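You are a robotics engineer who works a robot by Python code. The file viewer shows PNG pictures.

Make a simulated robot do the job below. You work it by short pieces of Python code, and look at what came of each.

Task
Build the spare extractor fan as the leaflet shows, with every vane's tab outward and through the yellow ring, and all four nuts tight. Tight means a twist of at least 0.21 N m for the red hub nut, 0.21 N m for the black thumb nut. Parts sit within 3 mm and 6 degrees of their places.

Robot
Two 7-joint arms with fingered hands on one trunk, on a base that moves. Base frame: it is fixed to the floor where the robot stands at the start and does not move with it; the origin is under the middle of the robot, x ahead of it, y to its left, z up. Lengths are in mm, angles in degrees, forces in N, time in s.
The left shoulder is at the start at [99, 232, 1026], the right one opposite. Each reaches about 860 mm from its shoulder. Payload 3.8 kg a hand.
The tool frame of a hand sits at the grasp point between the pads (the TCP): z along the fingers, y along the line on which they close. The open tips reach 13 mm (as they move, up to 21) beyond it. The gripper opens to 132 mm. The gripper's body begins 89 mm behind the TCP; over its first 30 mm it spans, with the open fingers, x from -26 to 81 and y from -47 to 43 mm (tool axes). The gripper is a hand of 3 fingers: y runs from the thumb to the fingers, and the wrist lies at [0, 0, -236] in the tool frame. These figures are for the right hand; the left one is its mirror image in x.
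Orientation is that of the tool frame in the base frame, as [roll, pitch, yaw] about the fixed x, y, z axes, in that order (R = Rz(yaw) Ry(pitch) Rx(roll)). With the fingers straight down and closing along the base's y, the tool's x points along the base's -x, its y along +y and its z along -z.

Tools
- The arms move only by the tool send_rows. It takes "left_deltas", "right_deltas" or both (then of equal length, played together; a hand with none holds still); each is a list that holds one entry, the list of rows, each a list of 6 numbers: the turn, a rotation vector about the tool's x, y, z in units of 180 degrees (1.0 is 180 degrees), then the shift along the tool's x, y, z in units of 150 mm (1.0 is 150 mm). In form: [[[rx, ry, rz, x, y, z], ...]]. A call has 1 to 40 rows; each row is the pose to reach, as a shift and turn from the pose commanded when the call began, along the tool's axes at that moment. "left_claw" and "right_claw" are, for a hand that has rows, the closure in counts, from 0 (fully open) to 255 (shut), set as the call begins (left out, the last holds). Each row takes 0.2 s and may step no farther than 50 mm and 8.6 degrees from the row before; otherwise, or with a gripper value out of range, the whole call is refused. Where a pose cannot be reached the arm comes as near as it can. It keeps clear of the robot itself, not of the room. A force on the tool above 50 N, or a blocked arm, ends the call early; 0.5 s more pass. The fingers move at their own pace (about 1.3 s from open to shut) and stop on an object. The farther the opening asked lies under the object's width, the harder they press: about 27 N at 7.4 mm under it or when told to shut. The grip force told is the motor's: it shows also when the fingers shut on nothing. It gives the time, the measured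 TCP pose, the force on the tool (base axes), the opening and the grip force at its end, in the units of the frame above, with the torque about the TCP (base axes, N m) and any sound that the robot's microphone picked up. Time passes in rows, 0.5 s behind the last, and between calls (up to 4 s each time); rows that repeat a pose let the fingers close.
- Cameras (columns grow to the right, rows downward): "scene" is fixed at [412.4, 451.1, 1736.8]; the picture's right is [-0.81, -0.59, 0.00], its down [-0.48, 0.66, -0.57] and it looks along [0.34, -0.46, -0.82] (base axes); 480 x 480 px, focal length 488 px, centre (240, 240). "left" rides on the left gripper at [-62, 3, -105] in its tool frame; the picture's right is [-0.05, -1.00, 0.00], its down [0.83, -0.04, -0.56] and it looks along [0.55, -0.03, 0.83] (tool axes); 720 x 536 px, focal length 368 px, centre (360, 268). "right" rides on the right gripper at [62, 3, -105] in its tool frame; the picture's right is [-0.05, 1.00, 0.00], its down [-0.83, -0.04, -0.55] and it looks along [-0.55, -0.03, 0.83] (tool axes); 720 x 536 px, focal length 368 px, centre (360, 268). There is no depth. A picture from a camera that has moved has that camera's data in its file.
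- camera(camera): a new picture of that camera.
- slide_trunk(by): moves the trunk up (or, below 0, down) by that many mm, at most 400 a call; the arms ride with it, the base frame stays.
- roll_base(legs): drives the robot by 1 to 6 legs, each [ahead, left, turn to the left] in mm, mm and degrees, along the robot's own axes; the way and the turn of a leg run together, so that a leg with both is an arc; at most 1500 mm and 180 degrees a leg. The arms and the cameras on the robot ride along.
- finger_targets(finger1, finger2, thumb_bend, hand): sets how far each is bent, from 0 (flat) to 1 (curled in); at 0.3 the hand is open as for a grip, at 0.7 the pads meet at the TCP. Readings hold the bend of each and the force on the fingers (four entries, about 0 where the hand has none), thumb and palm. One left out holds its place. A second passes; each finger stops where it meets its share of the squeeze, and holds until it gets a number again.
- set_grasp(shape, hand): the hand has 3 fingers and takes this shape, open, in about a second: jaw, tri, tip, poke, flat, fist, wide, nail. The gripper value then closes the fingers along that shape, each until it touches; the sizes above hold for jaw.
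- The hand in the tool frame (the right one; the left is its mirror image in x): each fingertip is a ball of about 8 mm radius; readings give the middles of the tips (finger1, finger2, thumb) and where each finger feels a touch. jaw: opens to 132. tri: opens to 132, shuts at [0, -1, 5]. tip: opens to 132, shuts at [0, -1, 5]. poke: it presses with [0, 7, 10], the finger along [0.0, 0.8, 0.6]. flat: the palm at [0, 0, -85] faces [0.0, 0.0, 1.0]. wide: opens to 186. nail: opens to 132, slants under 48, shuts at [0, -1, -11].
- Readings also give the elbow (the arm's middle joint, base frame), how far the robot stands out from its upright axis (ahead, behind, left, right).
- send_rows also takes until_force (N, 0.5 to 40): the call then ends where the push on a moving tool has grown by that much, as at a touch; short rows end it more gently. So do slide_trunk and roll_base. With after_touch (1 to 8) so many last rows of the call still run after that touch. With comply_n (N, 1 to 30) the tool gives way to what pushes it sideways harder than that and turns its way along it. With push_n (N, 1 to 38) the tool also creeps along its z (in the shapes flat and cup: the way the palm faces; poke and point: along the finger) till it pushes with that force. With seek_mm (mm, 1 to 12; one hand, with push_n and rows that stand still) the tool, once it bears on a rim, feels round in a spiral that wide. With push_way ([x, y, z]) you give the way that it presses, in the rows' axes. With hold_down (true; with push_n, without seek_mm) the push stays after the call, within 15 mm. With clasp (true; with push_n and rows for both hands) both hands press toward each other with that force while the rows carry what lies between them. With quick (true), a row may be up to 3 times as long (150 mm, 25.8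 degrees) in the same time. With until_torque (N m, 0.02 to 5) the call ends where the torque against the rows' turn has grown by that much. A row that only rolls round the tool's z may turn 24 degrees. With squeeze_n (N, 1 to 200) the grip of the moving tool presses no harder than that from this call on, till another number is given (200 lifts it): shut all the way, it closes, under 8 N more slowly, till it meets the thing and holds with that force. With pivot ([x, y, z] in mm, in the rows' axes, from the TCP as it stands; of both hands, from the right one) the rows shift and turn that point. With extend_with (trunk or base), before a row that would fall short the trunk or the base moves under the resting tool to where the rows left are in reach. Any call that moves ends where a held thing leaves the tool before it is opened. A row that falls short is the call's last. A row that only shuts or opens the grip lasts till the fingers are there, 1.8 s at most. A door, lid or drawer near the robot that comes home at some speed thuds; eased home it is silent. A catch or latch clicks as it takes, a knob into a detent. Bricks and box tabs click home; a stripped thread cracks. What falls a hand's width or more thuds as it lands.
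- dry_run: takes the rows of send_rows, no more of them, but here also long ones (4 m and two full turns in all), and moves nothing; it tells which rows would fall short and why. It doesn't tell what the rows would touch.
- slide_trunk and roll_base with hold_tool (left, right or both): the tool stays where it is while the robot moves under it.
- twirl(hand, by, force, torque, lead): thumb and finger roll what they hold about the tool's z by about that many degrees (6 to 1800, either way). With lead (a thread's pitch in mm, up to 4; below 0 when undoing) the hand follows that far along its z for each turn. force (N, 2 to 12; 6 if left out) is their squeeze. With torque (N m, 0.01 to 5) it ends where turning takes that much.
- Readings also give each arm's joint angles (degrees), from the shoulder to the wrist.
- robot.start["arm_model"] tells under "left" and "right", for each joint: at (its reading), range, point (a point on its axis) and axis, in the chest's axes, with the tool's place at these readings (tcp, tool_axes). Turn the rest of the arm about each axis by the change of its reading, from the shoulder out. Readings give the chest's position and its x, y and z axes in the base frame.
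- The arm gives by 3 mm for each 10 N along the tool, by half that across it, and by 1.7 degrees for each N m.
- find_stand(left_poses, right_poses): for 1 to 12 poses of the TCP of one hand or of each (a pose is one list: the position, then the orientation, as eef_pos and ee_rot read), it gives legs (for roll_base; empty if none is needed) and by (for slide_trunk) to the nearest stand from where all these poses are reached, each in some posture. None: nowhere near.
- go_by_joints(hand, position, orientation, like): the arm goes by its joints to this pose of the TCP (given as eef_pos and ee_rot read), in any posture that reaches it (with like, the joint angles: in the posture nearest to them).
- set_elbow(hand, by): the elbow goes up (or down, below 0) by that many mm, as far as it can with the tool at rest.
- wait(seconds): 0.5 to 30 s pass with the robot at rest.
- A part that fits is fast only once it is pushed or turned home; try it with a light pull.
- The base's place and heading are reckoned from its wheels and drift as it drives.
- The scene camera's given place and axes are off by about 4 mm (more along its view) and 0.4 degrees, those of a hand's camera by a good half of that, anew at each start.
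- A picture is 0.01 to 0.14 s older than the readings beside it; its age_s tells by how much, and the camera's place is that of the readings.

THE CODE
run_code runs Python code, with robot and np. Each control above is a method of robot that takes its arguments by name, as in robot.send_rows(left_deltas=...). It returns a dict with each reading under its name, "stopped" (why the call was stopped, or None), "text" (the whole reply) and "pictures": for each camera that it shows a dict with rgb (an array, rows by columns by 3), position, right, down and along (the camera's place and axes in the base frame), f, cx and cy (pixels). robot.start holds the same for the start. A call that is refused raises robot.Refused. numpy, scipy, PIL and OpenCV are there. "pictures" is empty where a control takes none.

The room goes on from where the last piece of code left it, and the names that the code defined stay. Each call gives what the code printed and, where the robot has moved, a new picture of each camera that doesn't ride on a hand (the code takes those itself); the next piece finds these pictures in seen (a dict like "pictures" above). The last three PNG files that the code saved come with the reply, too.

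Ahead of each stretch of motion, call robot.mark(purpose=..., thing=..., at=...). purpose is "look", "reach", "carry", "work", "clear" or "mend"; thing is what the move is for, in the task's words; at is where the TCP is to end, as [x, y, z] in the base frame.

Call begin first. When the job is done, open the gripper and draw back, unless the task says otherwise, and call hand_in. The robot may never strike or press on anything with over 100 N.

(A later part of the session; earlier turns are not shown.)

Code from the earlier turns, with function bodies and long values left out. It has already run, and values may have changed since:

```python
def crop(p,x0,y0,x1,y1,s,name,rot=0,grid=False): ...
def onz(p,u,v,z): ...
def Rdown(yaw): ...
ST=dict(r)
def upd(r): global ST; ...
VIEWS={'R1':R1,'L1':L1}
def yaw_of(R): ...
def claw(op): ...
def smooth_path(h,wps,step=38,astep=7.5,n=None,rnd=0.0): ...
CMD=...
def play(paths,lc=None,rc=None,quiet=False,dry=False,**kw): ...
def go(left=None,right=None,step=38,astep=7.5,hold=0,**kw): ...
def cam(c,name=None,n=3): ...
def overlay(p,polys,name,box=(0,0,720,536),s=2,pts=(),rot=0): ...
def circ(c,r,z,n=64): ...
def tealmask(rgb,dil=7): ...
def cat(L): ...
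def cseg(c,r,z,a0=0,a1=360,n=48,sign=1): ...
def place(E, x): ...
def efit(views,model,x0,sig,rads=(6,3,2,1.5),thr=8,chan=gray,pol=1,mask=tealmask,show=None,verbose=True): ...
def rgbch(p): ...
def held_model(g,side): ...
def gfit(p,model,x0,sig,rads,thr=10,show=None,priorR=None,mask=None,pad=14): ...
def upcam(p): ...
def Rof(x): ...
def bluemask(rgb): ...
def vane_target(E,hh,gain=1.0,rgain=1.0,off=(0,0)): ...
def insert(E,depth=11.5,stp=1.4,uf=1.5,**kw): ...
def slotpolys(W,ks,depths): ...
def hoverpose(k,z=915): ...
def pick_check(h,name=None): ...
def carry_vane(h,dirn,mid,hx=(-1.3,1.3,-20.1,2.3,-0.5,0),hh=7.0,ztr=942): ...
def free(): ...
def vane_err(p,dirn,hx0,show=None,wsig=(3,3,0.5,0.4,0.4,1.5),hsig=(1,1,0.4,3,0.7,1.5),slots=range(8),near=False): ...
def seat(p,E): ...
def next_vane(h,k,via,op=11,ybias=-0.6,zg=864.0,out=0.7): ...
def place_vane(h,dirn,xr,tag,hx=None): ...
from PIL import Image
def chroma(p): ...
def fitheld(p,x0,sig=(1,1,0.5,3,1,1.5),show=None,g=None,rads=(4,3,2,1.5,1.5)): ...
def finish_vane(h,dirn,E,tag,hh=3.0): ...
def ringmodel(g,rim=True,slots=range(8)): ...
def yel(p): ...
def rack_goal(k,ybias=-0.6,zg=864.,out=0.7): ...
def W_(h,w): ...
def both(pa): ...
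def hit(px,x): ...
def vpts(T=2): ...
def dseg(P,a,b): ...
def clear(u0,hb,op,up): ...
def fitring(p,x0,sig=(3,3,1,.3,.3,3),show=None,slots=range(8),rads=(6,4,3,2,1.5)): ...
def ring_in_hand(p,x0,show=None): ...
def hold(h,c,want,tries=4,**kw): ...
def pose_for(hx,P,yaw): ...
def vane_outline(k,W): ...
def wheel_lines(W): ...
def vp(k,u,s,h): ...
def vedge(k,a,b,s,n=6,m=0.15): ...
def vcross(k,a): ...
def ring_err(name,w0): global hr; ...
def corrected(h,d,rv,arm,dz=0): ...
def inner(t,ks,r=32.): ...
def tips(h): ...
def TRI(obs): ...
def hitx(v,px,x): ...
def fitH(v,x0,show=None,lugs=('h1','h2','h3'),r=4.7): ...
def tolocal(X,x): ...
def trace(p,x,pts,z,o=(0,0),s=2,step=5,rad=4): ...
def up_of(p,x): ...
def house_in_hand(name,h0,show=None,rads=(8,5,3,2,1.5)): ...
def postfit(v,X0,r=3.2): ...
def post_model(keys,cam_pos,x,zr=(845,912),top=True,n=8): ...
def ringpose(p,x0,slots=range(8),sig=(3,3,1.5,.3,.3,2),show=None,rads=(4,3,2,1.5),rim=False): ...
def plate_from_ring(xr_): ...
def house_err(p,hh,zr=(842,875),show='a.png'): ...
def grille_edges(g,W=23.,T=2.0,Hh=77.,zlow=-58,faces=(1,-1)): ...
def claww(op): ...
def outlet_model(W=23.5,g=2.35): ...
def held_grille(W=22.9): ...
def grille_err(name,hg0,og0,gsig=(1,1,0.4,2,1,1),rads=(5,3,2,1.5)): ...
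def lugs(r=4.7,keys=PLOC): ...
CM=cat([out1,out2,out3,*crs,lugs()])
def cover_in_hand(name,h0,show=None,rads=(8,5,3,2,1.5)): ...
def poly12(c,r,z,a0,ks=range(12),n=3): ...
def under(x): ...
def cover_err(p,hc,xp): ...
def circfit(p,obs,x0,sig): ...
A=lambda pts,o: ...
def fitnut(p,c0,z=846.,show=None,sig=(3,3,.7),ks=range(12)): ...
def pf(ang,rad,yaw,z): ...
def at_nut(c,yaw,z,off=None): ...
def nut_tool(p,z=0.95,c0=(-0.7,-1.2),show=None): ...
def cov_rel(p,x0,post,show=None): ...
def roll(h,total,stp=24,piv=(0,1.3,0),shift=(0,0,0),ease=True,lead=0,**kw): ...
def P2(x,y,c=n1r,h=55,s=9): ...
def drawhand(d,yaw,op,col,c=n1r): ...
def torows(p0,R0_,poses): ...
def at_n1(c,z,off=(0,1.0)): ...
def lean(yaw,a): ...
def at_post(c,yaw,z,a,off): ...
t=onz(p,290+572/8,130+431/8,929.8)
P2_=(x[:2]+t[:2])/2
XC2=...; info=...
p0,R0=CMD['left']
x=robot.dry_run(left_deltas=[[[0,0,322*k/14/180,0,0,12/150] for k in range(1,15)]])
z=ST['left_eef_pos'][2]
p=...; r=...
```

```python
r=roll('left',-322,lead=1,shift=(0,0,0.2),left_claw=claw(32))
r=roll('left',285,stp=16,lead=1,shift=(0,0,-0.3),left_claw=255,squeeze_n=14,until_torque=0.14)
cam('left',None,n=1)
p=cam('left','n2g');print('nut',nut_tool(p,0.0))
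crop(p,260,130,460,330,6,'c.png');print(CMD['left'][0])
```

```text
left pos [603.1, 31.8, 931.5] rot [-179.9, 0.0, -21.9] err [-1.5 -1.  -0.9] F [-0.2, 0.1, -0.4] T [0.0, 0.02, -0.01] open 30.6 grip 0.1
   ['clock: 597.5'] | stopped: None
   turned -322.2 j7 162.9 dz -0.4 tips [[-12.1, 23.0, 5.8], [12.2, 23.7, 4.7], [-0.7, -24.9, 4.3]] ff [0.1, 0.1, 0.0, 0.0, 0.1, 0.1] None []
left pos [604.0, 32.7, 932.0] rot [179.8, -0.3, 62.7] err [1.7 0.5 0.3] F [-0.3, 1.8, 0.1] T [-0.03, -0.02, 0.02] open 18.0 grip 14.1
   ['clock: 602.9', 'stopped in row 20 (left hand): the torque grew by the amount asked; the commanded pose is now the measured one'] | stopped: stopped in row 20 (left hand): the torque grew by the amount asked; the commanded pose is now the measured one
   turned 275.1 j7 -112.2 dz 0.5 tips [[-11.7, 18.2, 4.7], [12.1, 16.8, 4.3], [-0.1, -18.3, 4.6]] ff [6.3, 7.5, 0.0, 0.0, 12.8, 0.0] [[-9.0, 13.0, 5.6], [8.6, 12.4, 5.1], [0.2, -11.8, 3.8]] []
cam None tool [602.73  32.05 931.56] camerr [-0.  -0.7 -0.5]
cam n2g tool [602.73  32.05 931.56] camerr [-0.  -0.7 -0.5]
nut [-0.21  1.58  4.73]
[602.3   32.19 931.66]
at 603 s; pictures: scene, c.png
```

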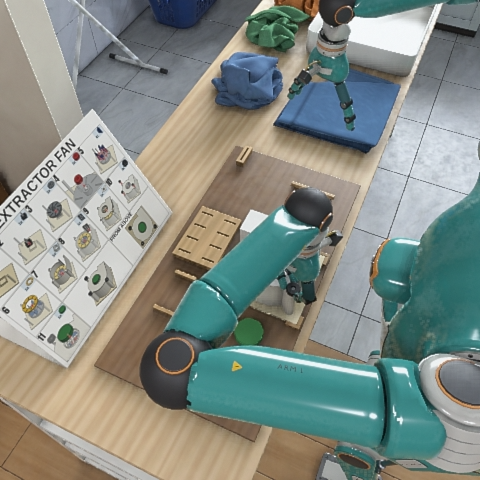

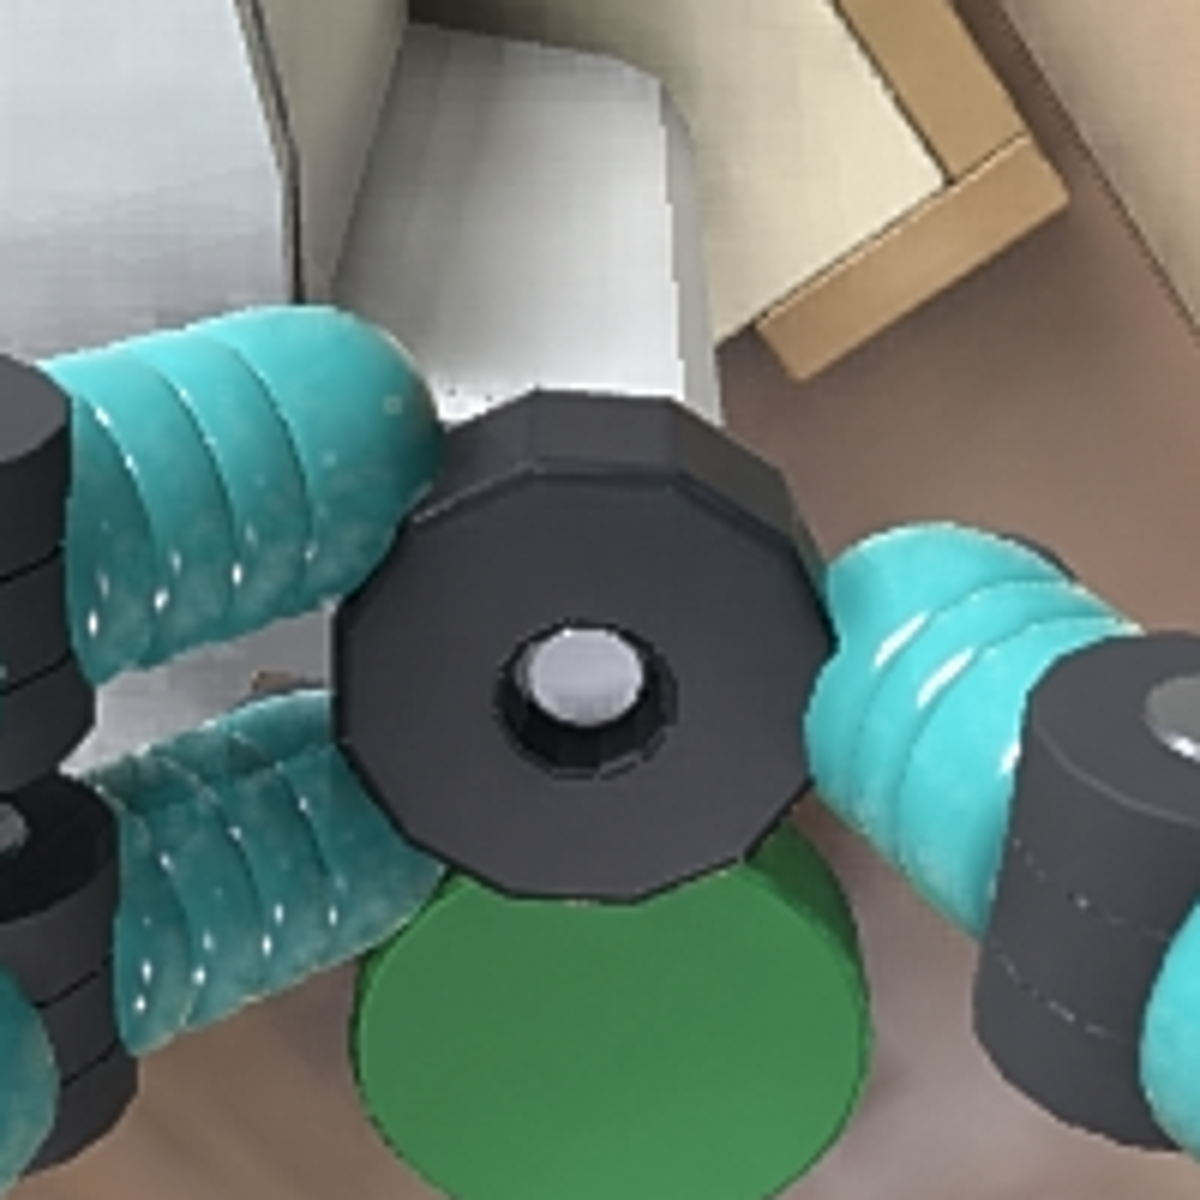

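```python
r=roll('left',49,stp=3.5,ease=False,lead=1,piv=(-0.2,1.5,0),left_claw=255,squeeze_n=20,until_torque=0.29)
for i in range(2):
    r=upd(robot.wait(seconds=0.5));print(r['left_torque'],r['left_mean force'],r['left_touch'])
cam('left',None,n=1)
p=cam('left','n2h');print('nut',nut_tool(p,0.0))
crop(p,260,130,460,330,6,'a.png');Image.fromarray(p['rgb']).resize((1440,1072),Image.BICUBIC).save('b.png')
```

```text
left pos [605.4, 33.6, 931.1] rot [179.9, -0.4, 23.7] err [ 0.4 -0.5 -0.3] F [2.3, 1.5, -0.3] T [-0.02, -0.03, 0.26] open 16.0 grip 20.6
   ['clock: 607.9', 'stopped in row 13 (left hand): the torque grew by the amount asked; the commanded pose is now the measured one'] | stopped: stopped in row 13 (left hand): the torque grew by the amount asked; the commanded pose is now the measured one
   turned 39.5 j7 -151.7 dz -0.9 tips [[-11.7, 18.2, 4.7], [12.0, 11.4, 3.5], [-0.2, -15.4, 2.9]] ff [11.9, 11.3, 0.0, 0.1, 17.3, 0.0] [[-10.5, 15.3, 5.5], [8.1, 9.9, 3.6], [0.6, -11.0, 3.5]] []
[-0.01, 0.04, 0.27] [1.38, 2.17, -0.14] [[-10.1, 14.3, 4.8], [8.0, 10.3, 3.7], [0.3, -11.2, 3.4]]
[-0.01, -0.02, 0.28] [2.04, 1.8, 0.1] [[-9.7, 15.3, 5.2], [8.0, 10.4, 4.6], [-0.2, -11.1, 3.8]]
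cam None tool [604.45  33.28 930.97] camerr [-1.8 -1.8 -0.9]
cam n2h tool [604.45  33.28 930.97] camerr [-1.8 -1.8 -0.9]
nut [-2.51  2.74  4.5 ]
at 609 s; pictures: scene, a.png, b.png
```

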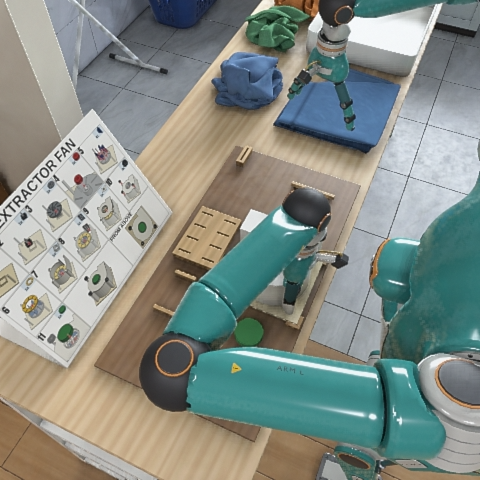

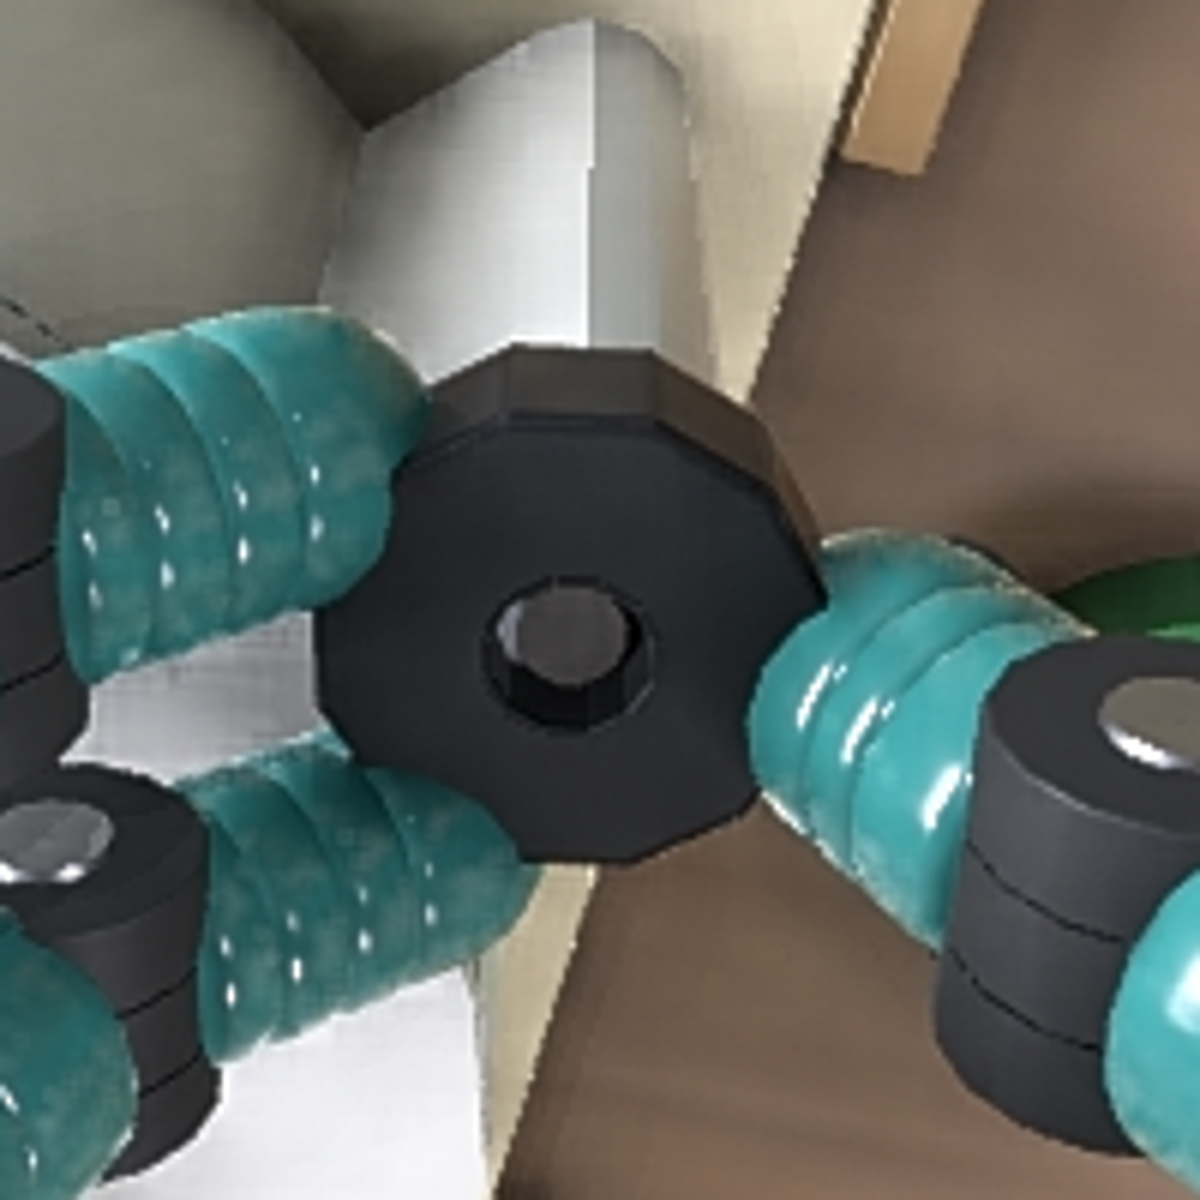

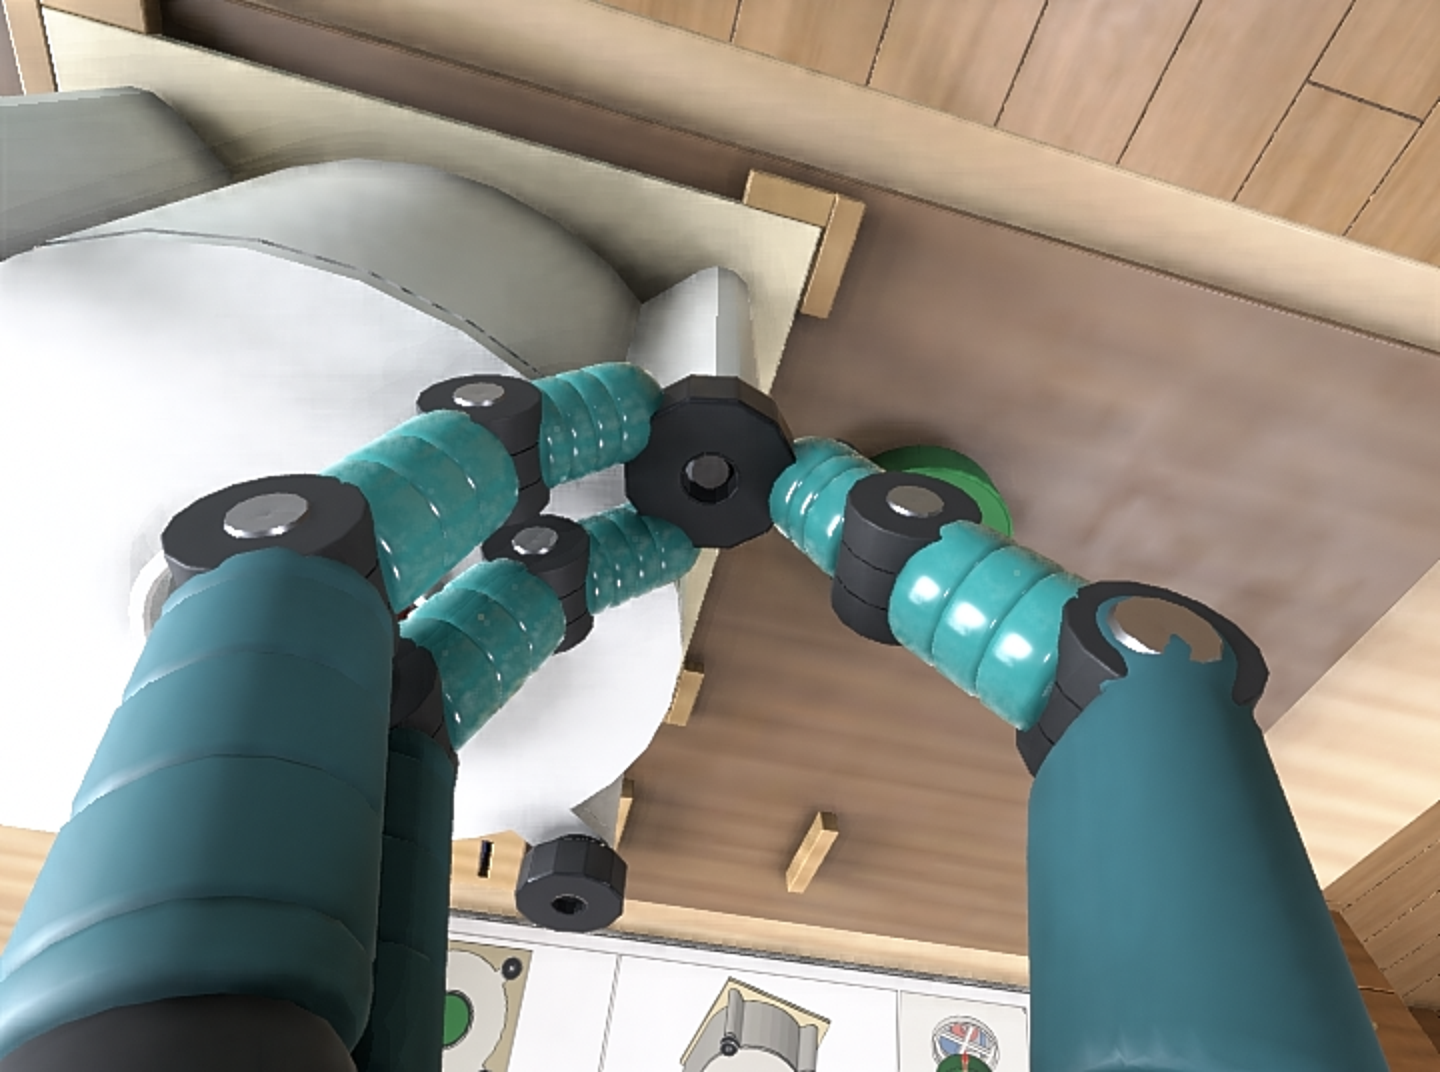

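```python
def grn(p):
    a=p['rgb'].astype(float);return a[...,1]-(a[...,0]+a[...,2])/2
crop(VIEWS['n2c'],450,70,570,190,9,'a.png',grid=10)
crop(VIEWS['cv_l11'],150,280,250,365,11,'b.png',grid=10)
crop(VIEWS['n3d'],520,140,720,350,6,'c.png',grid=10)
```

```text
at 609 s; pictures: a.png, b.png, c.png
```

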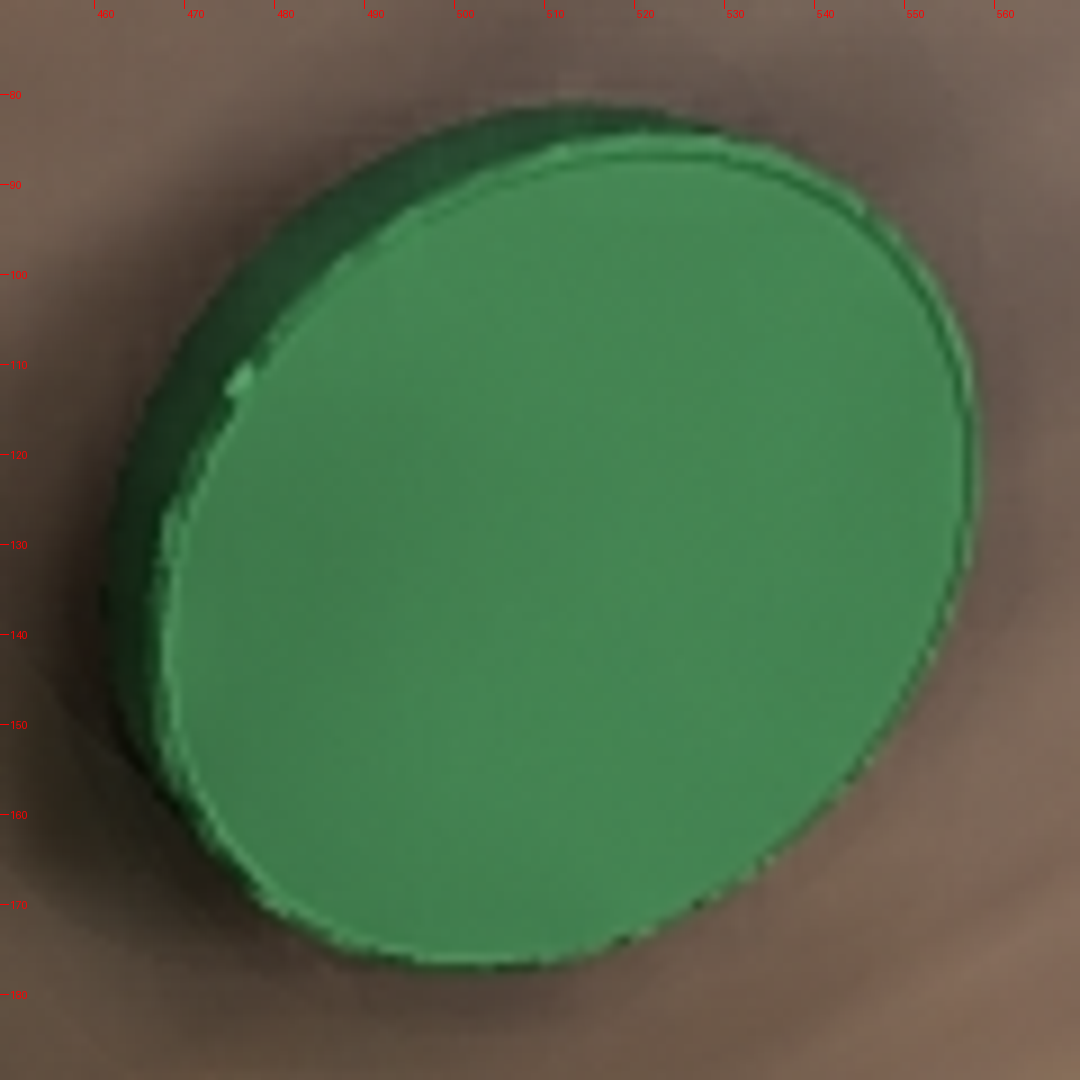

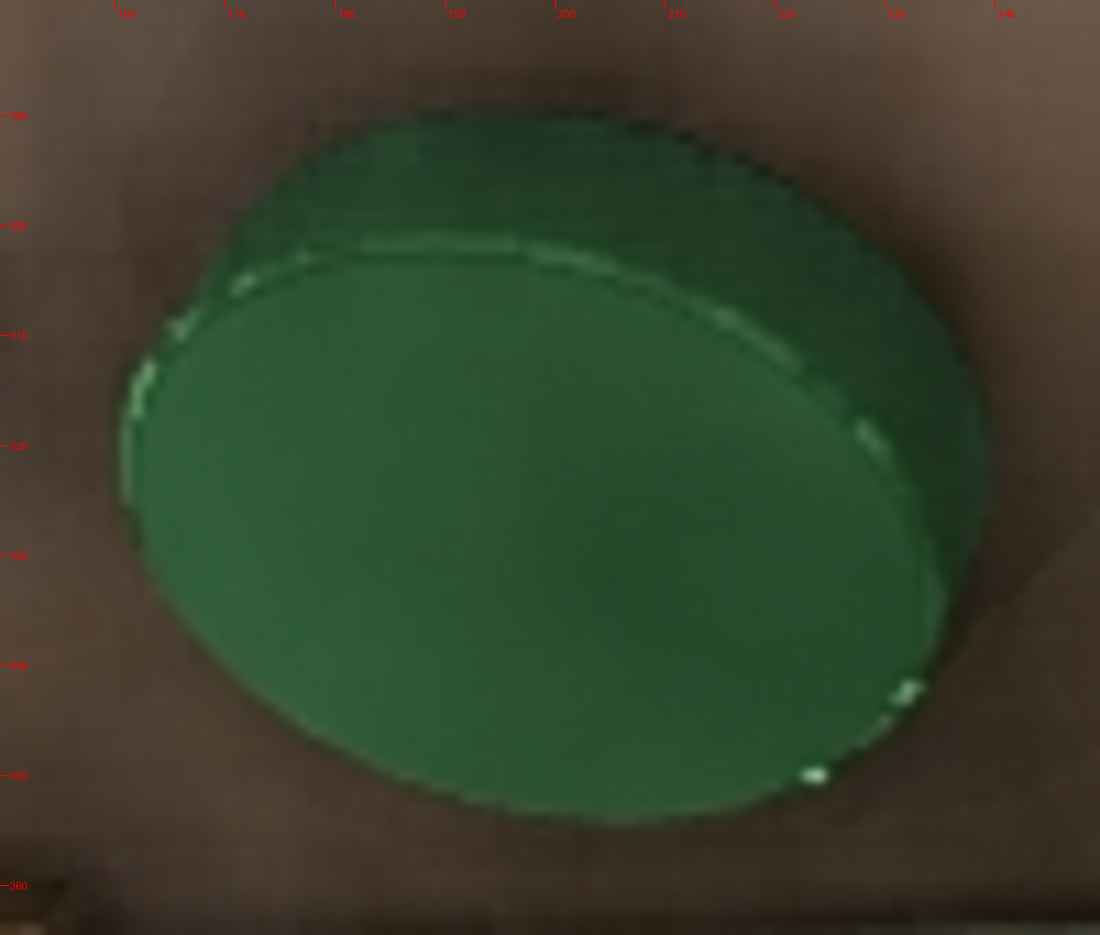

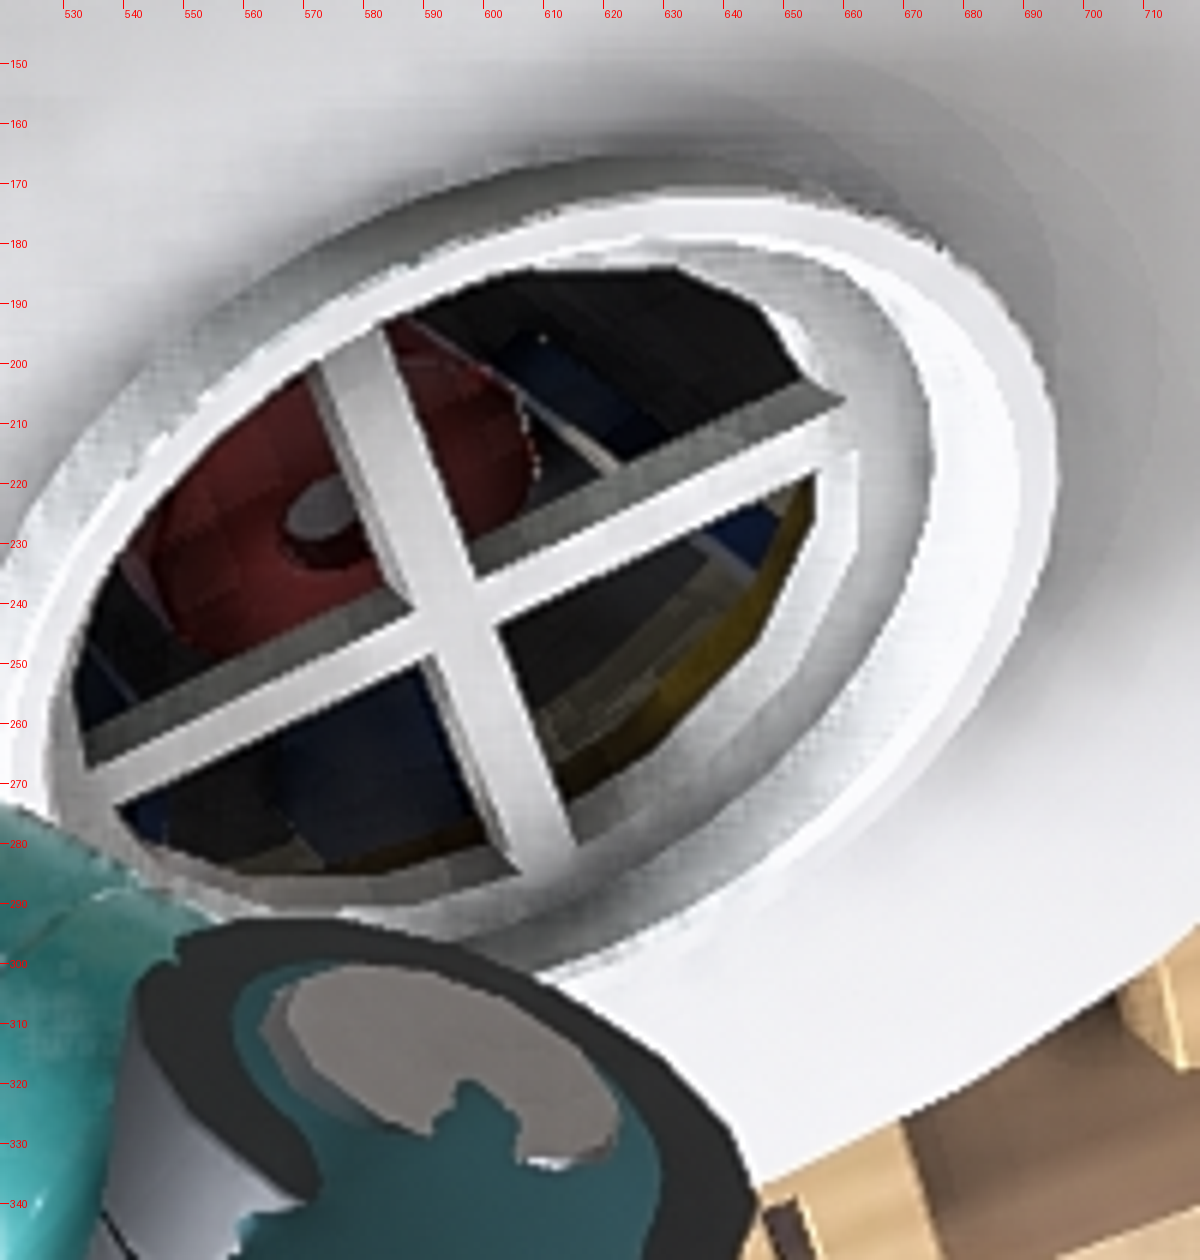

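```python
def capsil(p,c,r,zt,zb,n=28):
    d=np.array(c[:2])-p['position'][:2];D=np.linalg.norm(d);a=np.degrees(np.arctan2(d[1],d[0]))
    half=np.degrees(np.arccos(min(0.99,29/D)))
    far=cseg(c,r,zt,a-(180-half)+8,a+(180-half)-8,n=n,sign=-1);near=cseg(c,r,zb,a+180-half+10,a+180+half-10,n=n,sign=-1)
    return cat([far,near])
vs=[VIEWS[k] for k in ('n2c','cv_l11','n2a','n2g','n1d','n3a')][:4]
A0=[np.array([642.,123])]*4
def mdl(x,i):
    p=vs[i];d=np.array([642,123])-p['position'][:2];D=np.linalg.norm(d);a=np.degrees(np.arctan2(d[1],d[0]));half=np.degrees(np.arccos(29/D))
    return cat([cseg(x[:2],x[2],x[3],a-(180-half)+8,a+(180-half)-8,n=36),cseg(x[:2],x[2],x[4],a+180-half+10,a+180+half-10,n=24)])
xcap=efit(vs,mdl,[642,123,29,845,831],[3,3,2,3,3],rads=(6,3,2,1.5),chan=grn,pol=-1,mask=None,show='a.png',thr=4)
for i in range(4):
    vv=vs;xx=efit([vs[i]],lambda x,j:mdl(np.r_[x[:3],xcap[3],xcap[4]],i),xcap[:3],[3,3,2],rads=(3,2,1.5),chan=grn,pol=-1,mask=None,thr=4)
# collar
pv=VIEWS['n3c']
cc=np.array([683.1,-21.5])
overlay(pv,[circ(cc,32.75,925.5) if False else cseg(cc,32.75,925.5,n=90)[0],(cseg(cc,29.75,925.5,n=90)[0],1),(cseg(cc,29.75,919,n=90)[0],2)],'b.png',box=(490,100,670,260),s=7)
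```

```text
fit [641.78 121.15  28.79 846.01 831.8 ] 
  +- [0.06 0.06 0.09 0.13 0.2 ] n 200 / 240 mad 0.26
fit [641.56 121.29  28.83] 
  +- [0.06 0.06 0.04] n 60 / 60 mad 0.05
fit [641.95 120.84  28.9 ] 
  +- [0.09 0.1  0.07] n 60 / 60 mad 0.06
fit [641.82 121.61  28.92] 
  +- [0.07 0.12 0.07] n 38 / 60 mad 0.12
fit [642.04 120.06  28.73] 
  +- [0.08 0.14 0.09] n 41 / 60 mad 0.06
at 609 s; pictures: a.png, b.png
```

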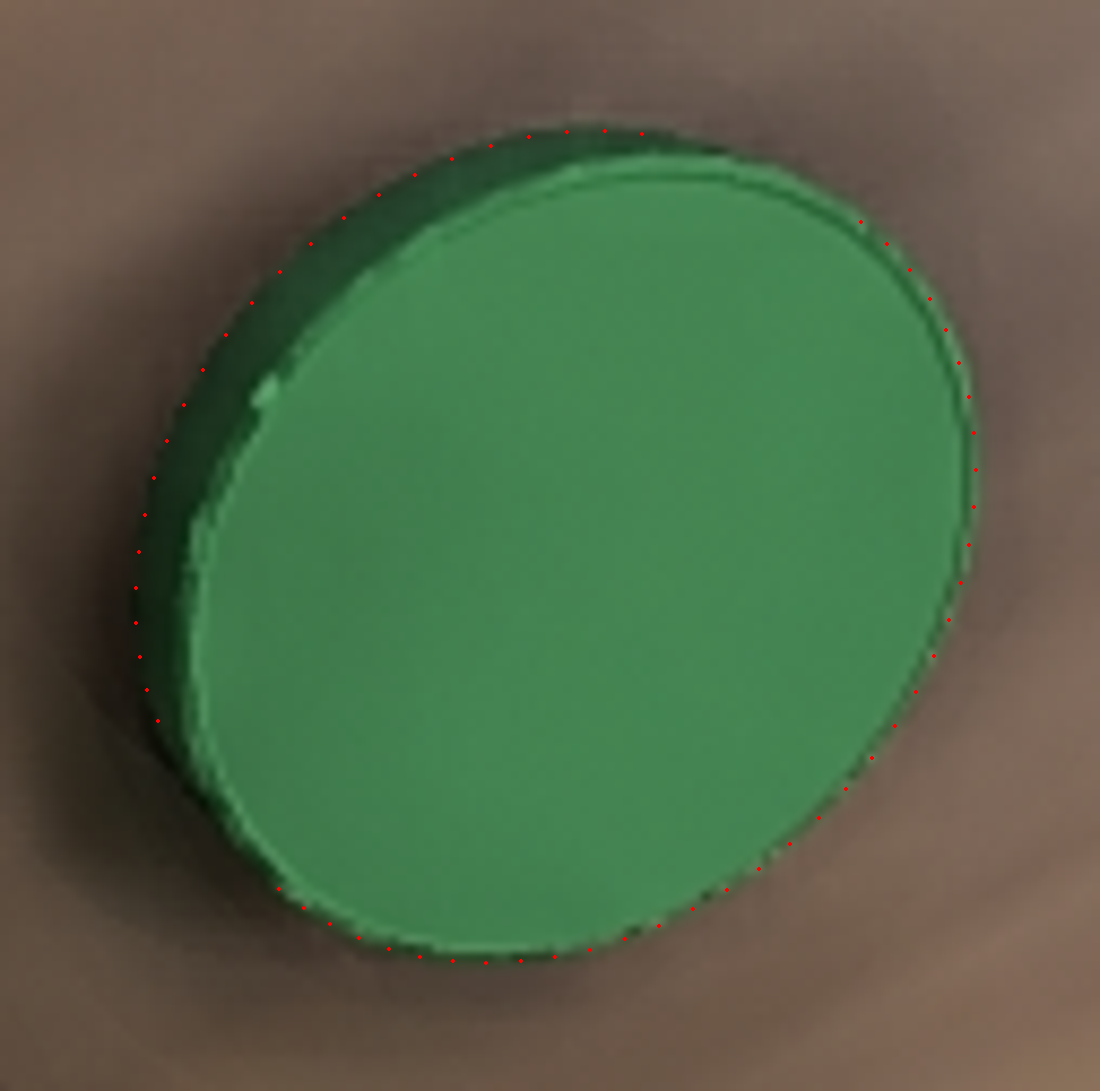

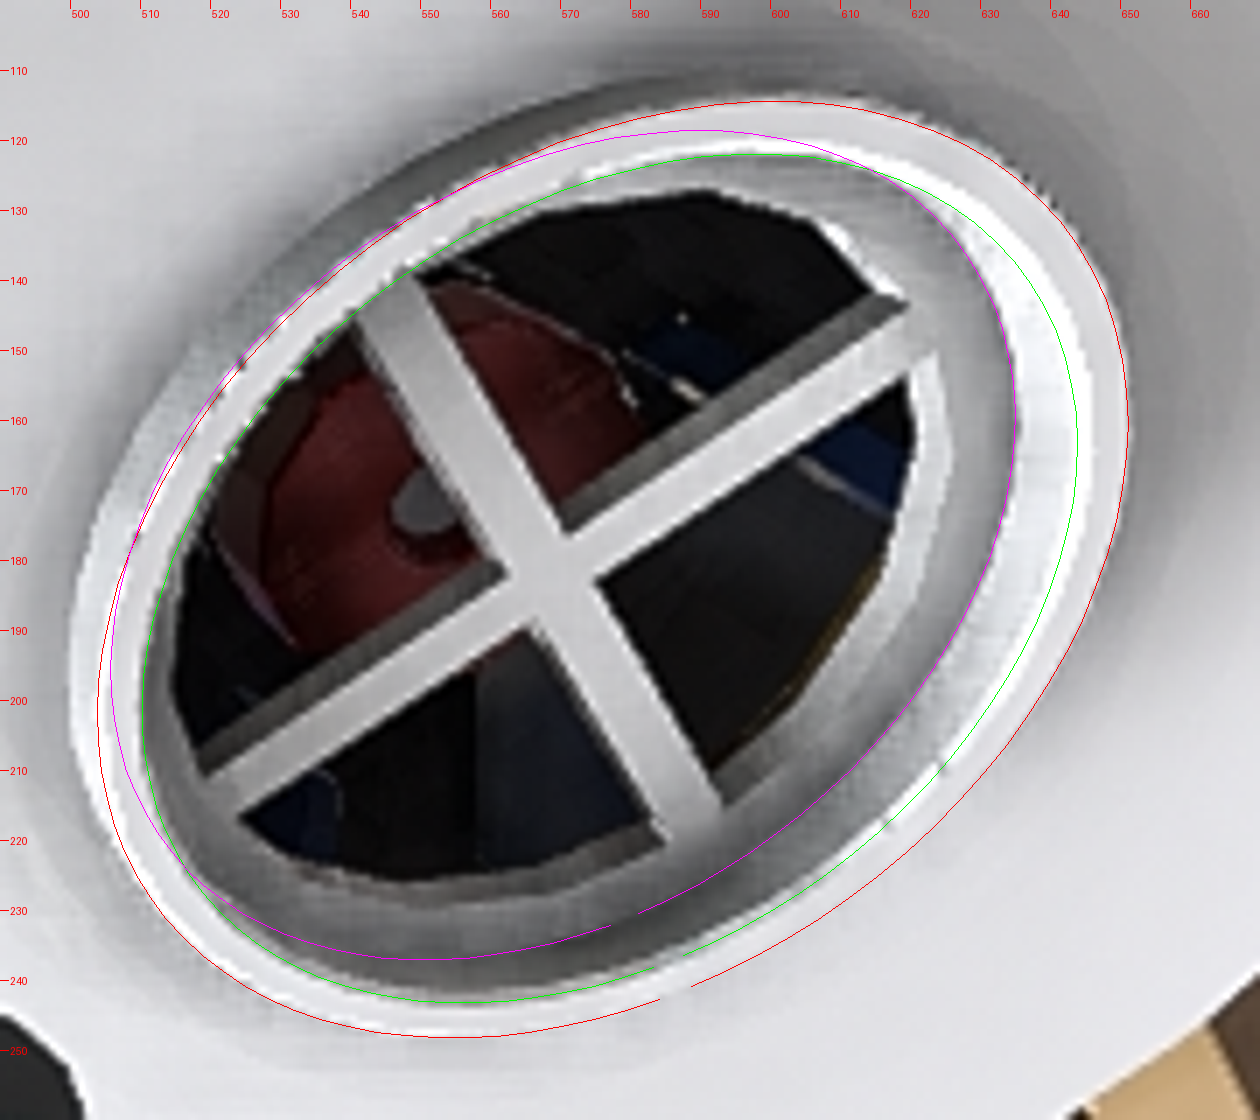

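```python
CAP=np.array([641.8,121.2]);CAP_T=(-0.1,0.9)
p0,R0=CMD['left']
w=[(p0+[0,0,24],Rdown(28)),(np.array([622,80,965.]),Rdown(62)),(np.array([639,119,935.]),Rdown(90)),at_nut(CAP,100,870,CAP_T)]
path=smooth_path('left',w,step=24,astep=8.2)+[at_nut(CAP,100,z,CAP_T) for z in (860,852,848,846)]
x=play({'left':path},dry=True)
if 'every row is in reach' in x['text']:
    robot.mark(purpose='clear',thing='black thumb nut',at=(p0+[0,0,24]).tolist())
    r=play({'left':[(p0,R0)]},lc=claw(32))
    robot.mark(purpose='reach',thing='green cap',at=path[-1][0].tolist())
    r=play({'left':path[:2]},quiet=True) if False else r
    for a in path: print(a[0].round(0),round(yaw_of(a[1])))
```

```text
17 every row is in reach
left pos [604.9, 33.1, 931.5] rot [179.8, -0.4, 23.2] err [-0.1 -1.   0.1] F [-0.2, 0.2, 0.3] T [0.01, -0.02, 0.02] open 33.1 grip 0.1
   ['clock: 610.2'] | stopped: None
[605.  34. 942.] 25
[607.  38. 956.] 31
[611.  49. 958.] 39
[614.  59. 961.] 47
[618.  70. 963.] 54
[622.  80. 965.] 62
[627.  91. 957.] 70
[631. 102. 948.] 78
[636. 112. 940.] 85
[639. 119. 926.] 91
[640. 120. 904.] 95
[641. 121. 881.] 98
[641. 121. 870.] 100
[641. 121. 860.] 100
[641. 121. 852.] 100
[641. 121. 848.] 100
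[641. 121. 846.] 100
at 610 s; pictures: scene
```

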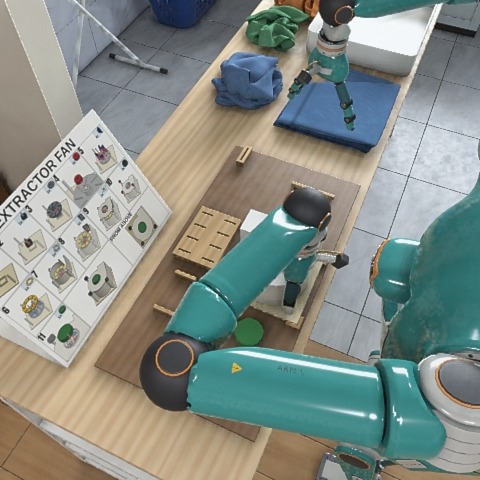

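```python
r=play({'left':path},lc=claw(72))
cam('left',None,n=1)
p=cam('left','cap1');Image.fromarray(p['rgb']).resize((1440,1072),Image.BICUBIC).save('a.png')
print(ST['left_fingertips'],ST['left_finger forces'],ST['left_joint angles'])
def cap_tool(p,zt,c0=(0,-0.9),show=None,H=14.2,fitz=False):
    u=upcam(p);d=np.array(c0)-u['position'][:2];D=np.linalg.norm(d);a=np.degrees(np.arctan2(d[1],d[0]));half=np.degrees(np.arccos(29/D))
    def m(x,i): return cat([cseg(x[:2],x[2],x[3],a-60,a+60,n=30),cseg(x[:2],x[2],x[3]-H,a+180-half+10,a+180+half-10,n=30)])
    x=efit(u,m,[c0[0],c0[1],28.9,zt],[3,3,0.1,3 if fitz else 0.3],rads=(8,4,2,1.5),chan=grn,pol=-1,mask=None,thr=4,show=show)
    return np.array([x[0],-x[1],x[2],x[3]])
print(cap_tool(p,846-p['tool'][0][2],show='b.png'))
```

```text
left pos [642.1, 122.3, 846.5] rot [179.4, 0.2, 100.3] err [1.2 1.2 0.5] F [0.3, 0.5, 0.8] T [0.0, 0.0, -0.04] open 71.2 grip 0.0
   ['clock: 613.9'] | stopped: None
cam None tool [641.64 120.71 846.39] camerr [ 1.2 -2.   0.7]
cam cap1 tool [641.64 120.71 846.39] camerr [ 1.2 -2.   0.7]
[[-12.3, 42.7, 6.2], [12.3, 43.6, 5.7], [-0.9, -44.7, 3.3]] [0.0, 0.1, 0.0, 0.1, 0.0, 0.1] [83.4, 55.6, -75.7, 124.0, -102.5, 83.0, -92.7]
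fit [-0.78  0.27 28.88 -0.45] 
  +- [0.14 0.05 0.07 0.24] n 59 / 60 mad 0.06
[-0.78 -0.27 28.88 -0.45]
at 614 s; pictures: scene, a.png, b.png
```

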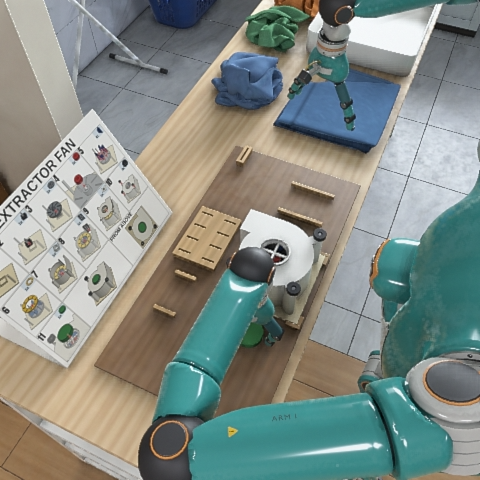

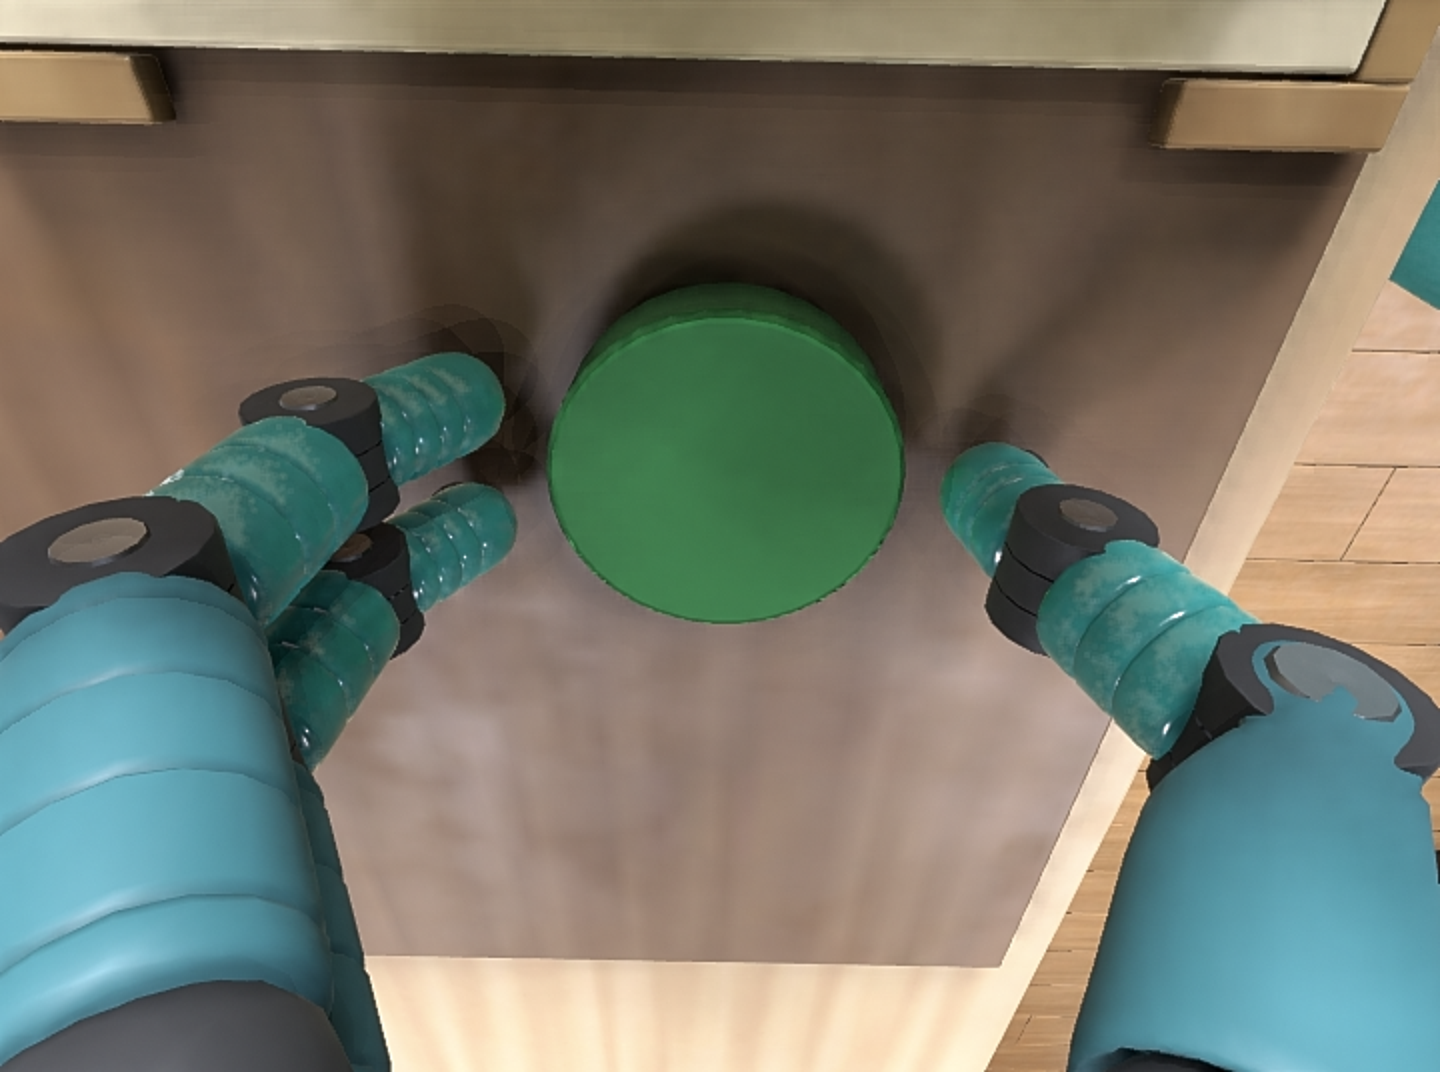

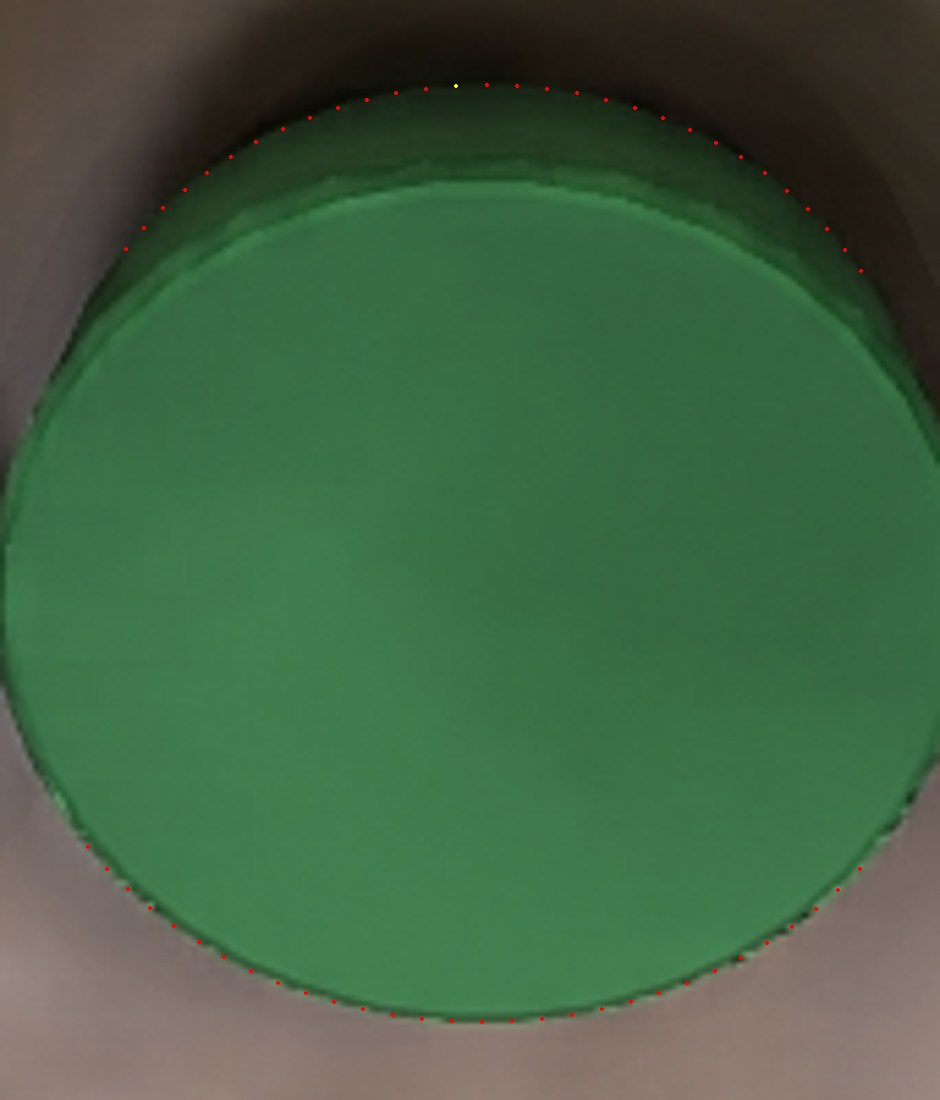

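```python
p0,R0=CMD['left']
r=play({'left':[(p0-[0,0,1.2],R0)]*2},lc=claw(62),quiet=True)
r=hold('left',255,7,3,squeeze_n=10)
cam('left',None,n=1)
p=cam('left','cap2');crop(p,200,110,520,340,4,'a.png')
ct=cap_tool(p,846-p['tool'][0][2],show='b.png');print(ct)
```

```text
left pos [642.4, 120.4, 844.9] rot [179.4, 0.1, 100.3] err [ 1.5 -0.7  0.1] F [-0.9, -0.8, -0.4] T [0.0, 0.0, 0.03] open 51.8 grip 10.3
   ['clock: 615.7'] | stopped: None
   tips [[-12.6, 33.9, 4.4], [12.2, 34.5, 5.5], [-0.3, -35.4, 3.6]] ff [2.9, 2.9, 0.1, 0.1, 5.8, 0.1] {'left_touch': [[-9.6, 28.2, 4.8], [10.0, 28.1, 4.7], [0.5, -28.6, 4.5]]}
cam None tool [641.14 120.02 845.22] camerr [-0.4 -2.5  1.1]
cam cap2 tool [641.14 120.02 845.22] camerr [-0.4 -2.5  1.1]
fit [-0.67 -0.53 28.9   0.78] 
  +- [0.13 0.05 0.07 0.23] n 55 / 60 mad 0.09
[-0.67  0.53 28.9   0.78]
at 616 s; pictures: scene, a.png, b.png
```

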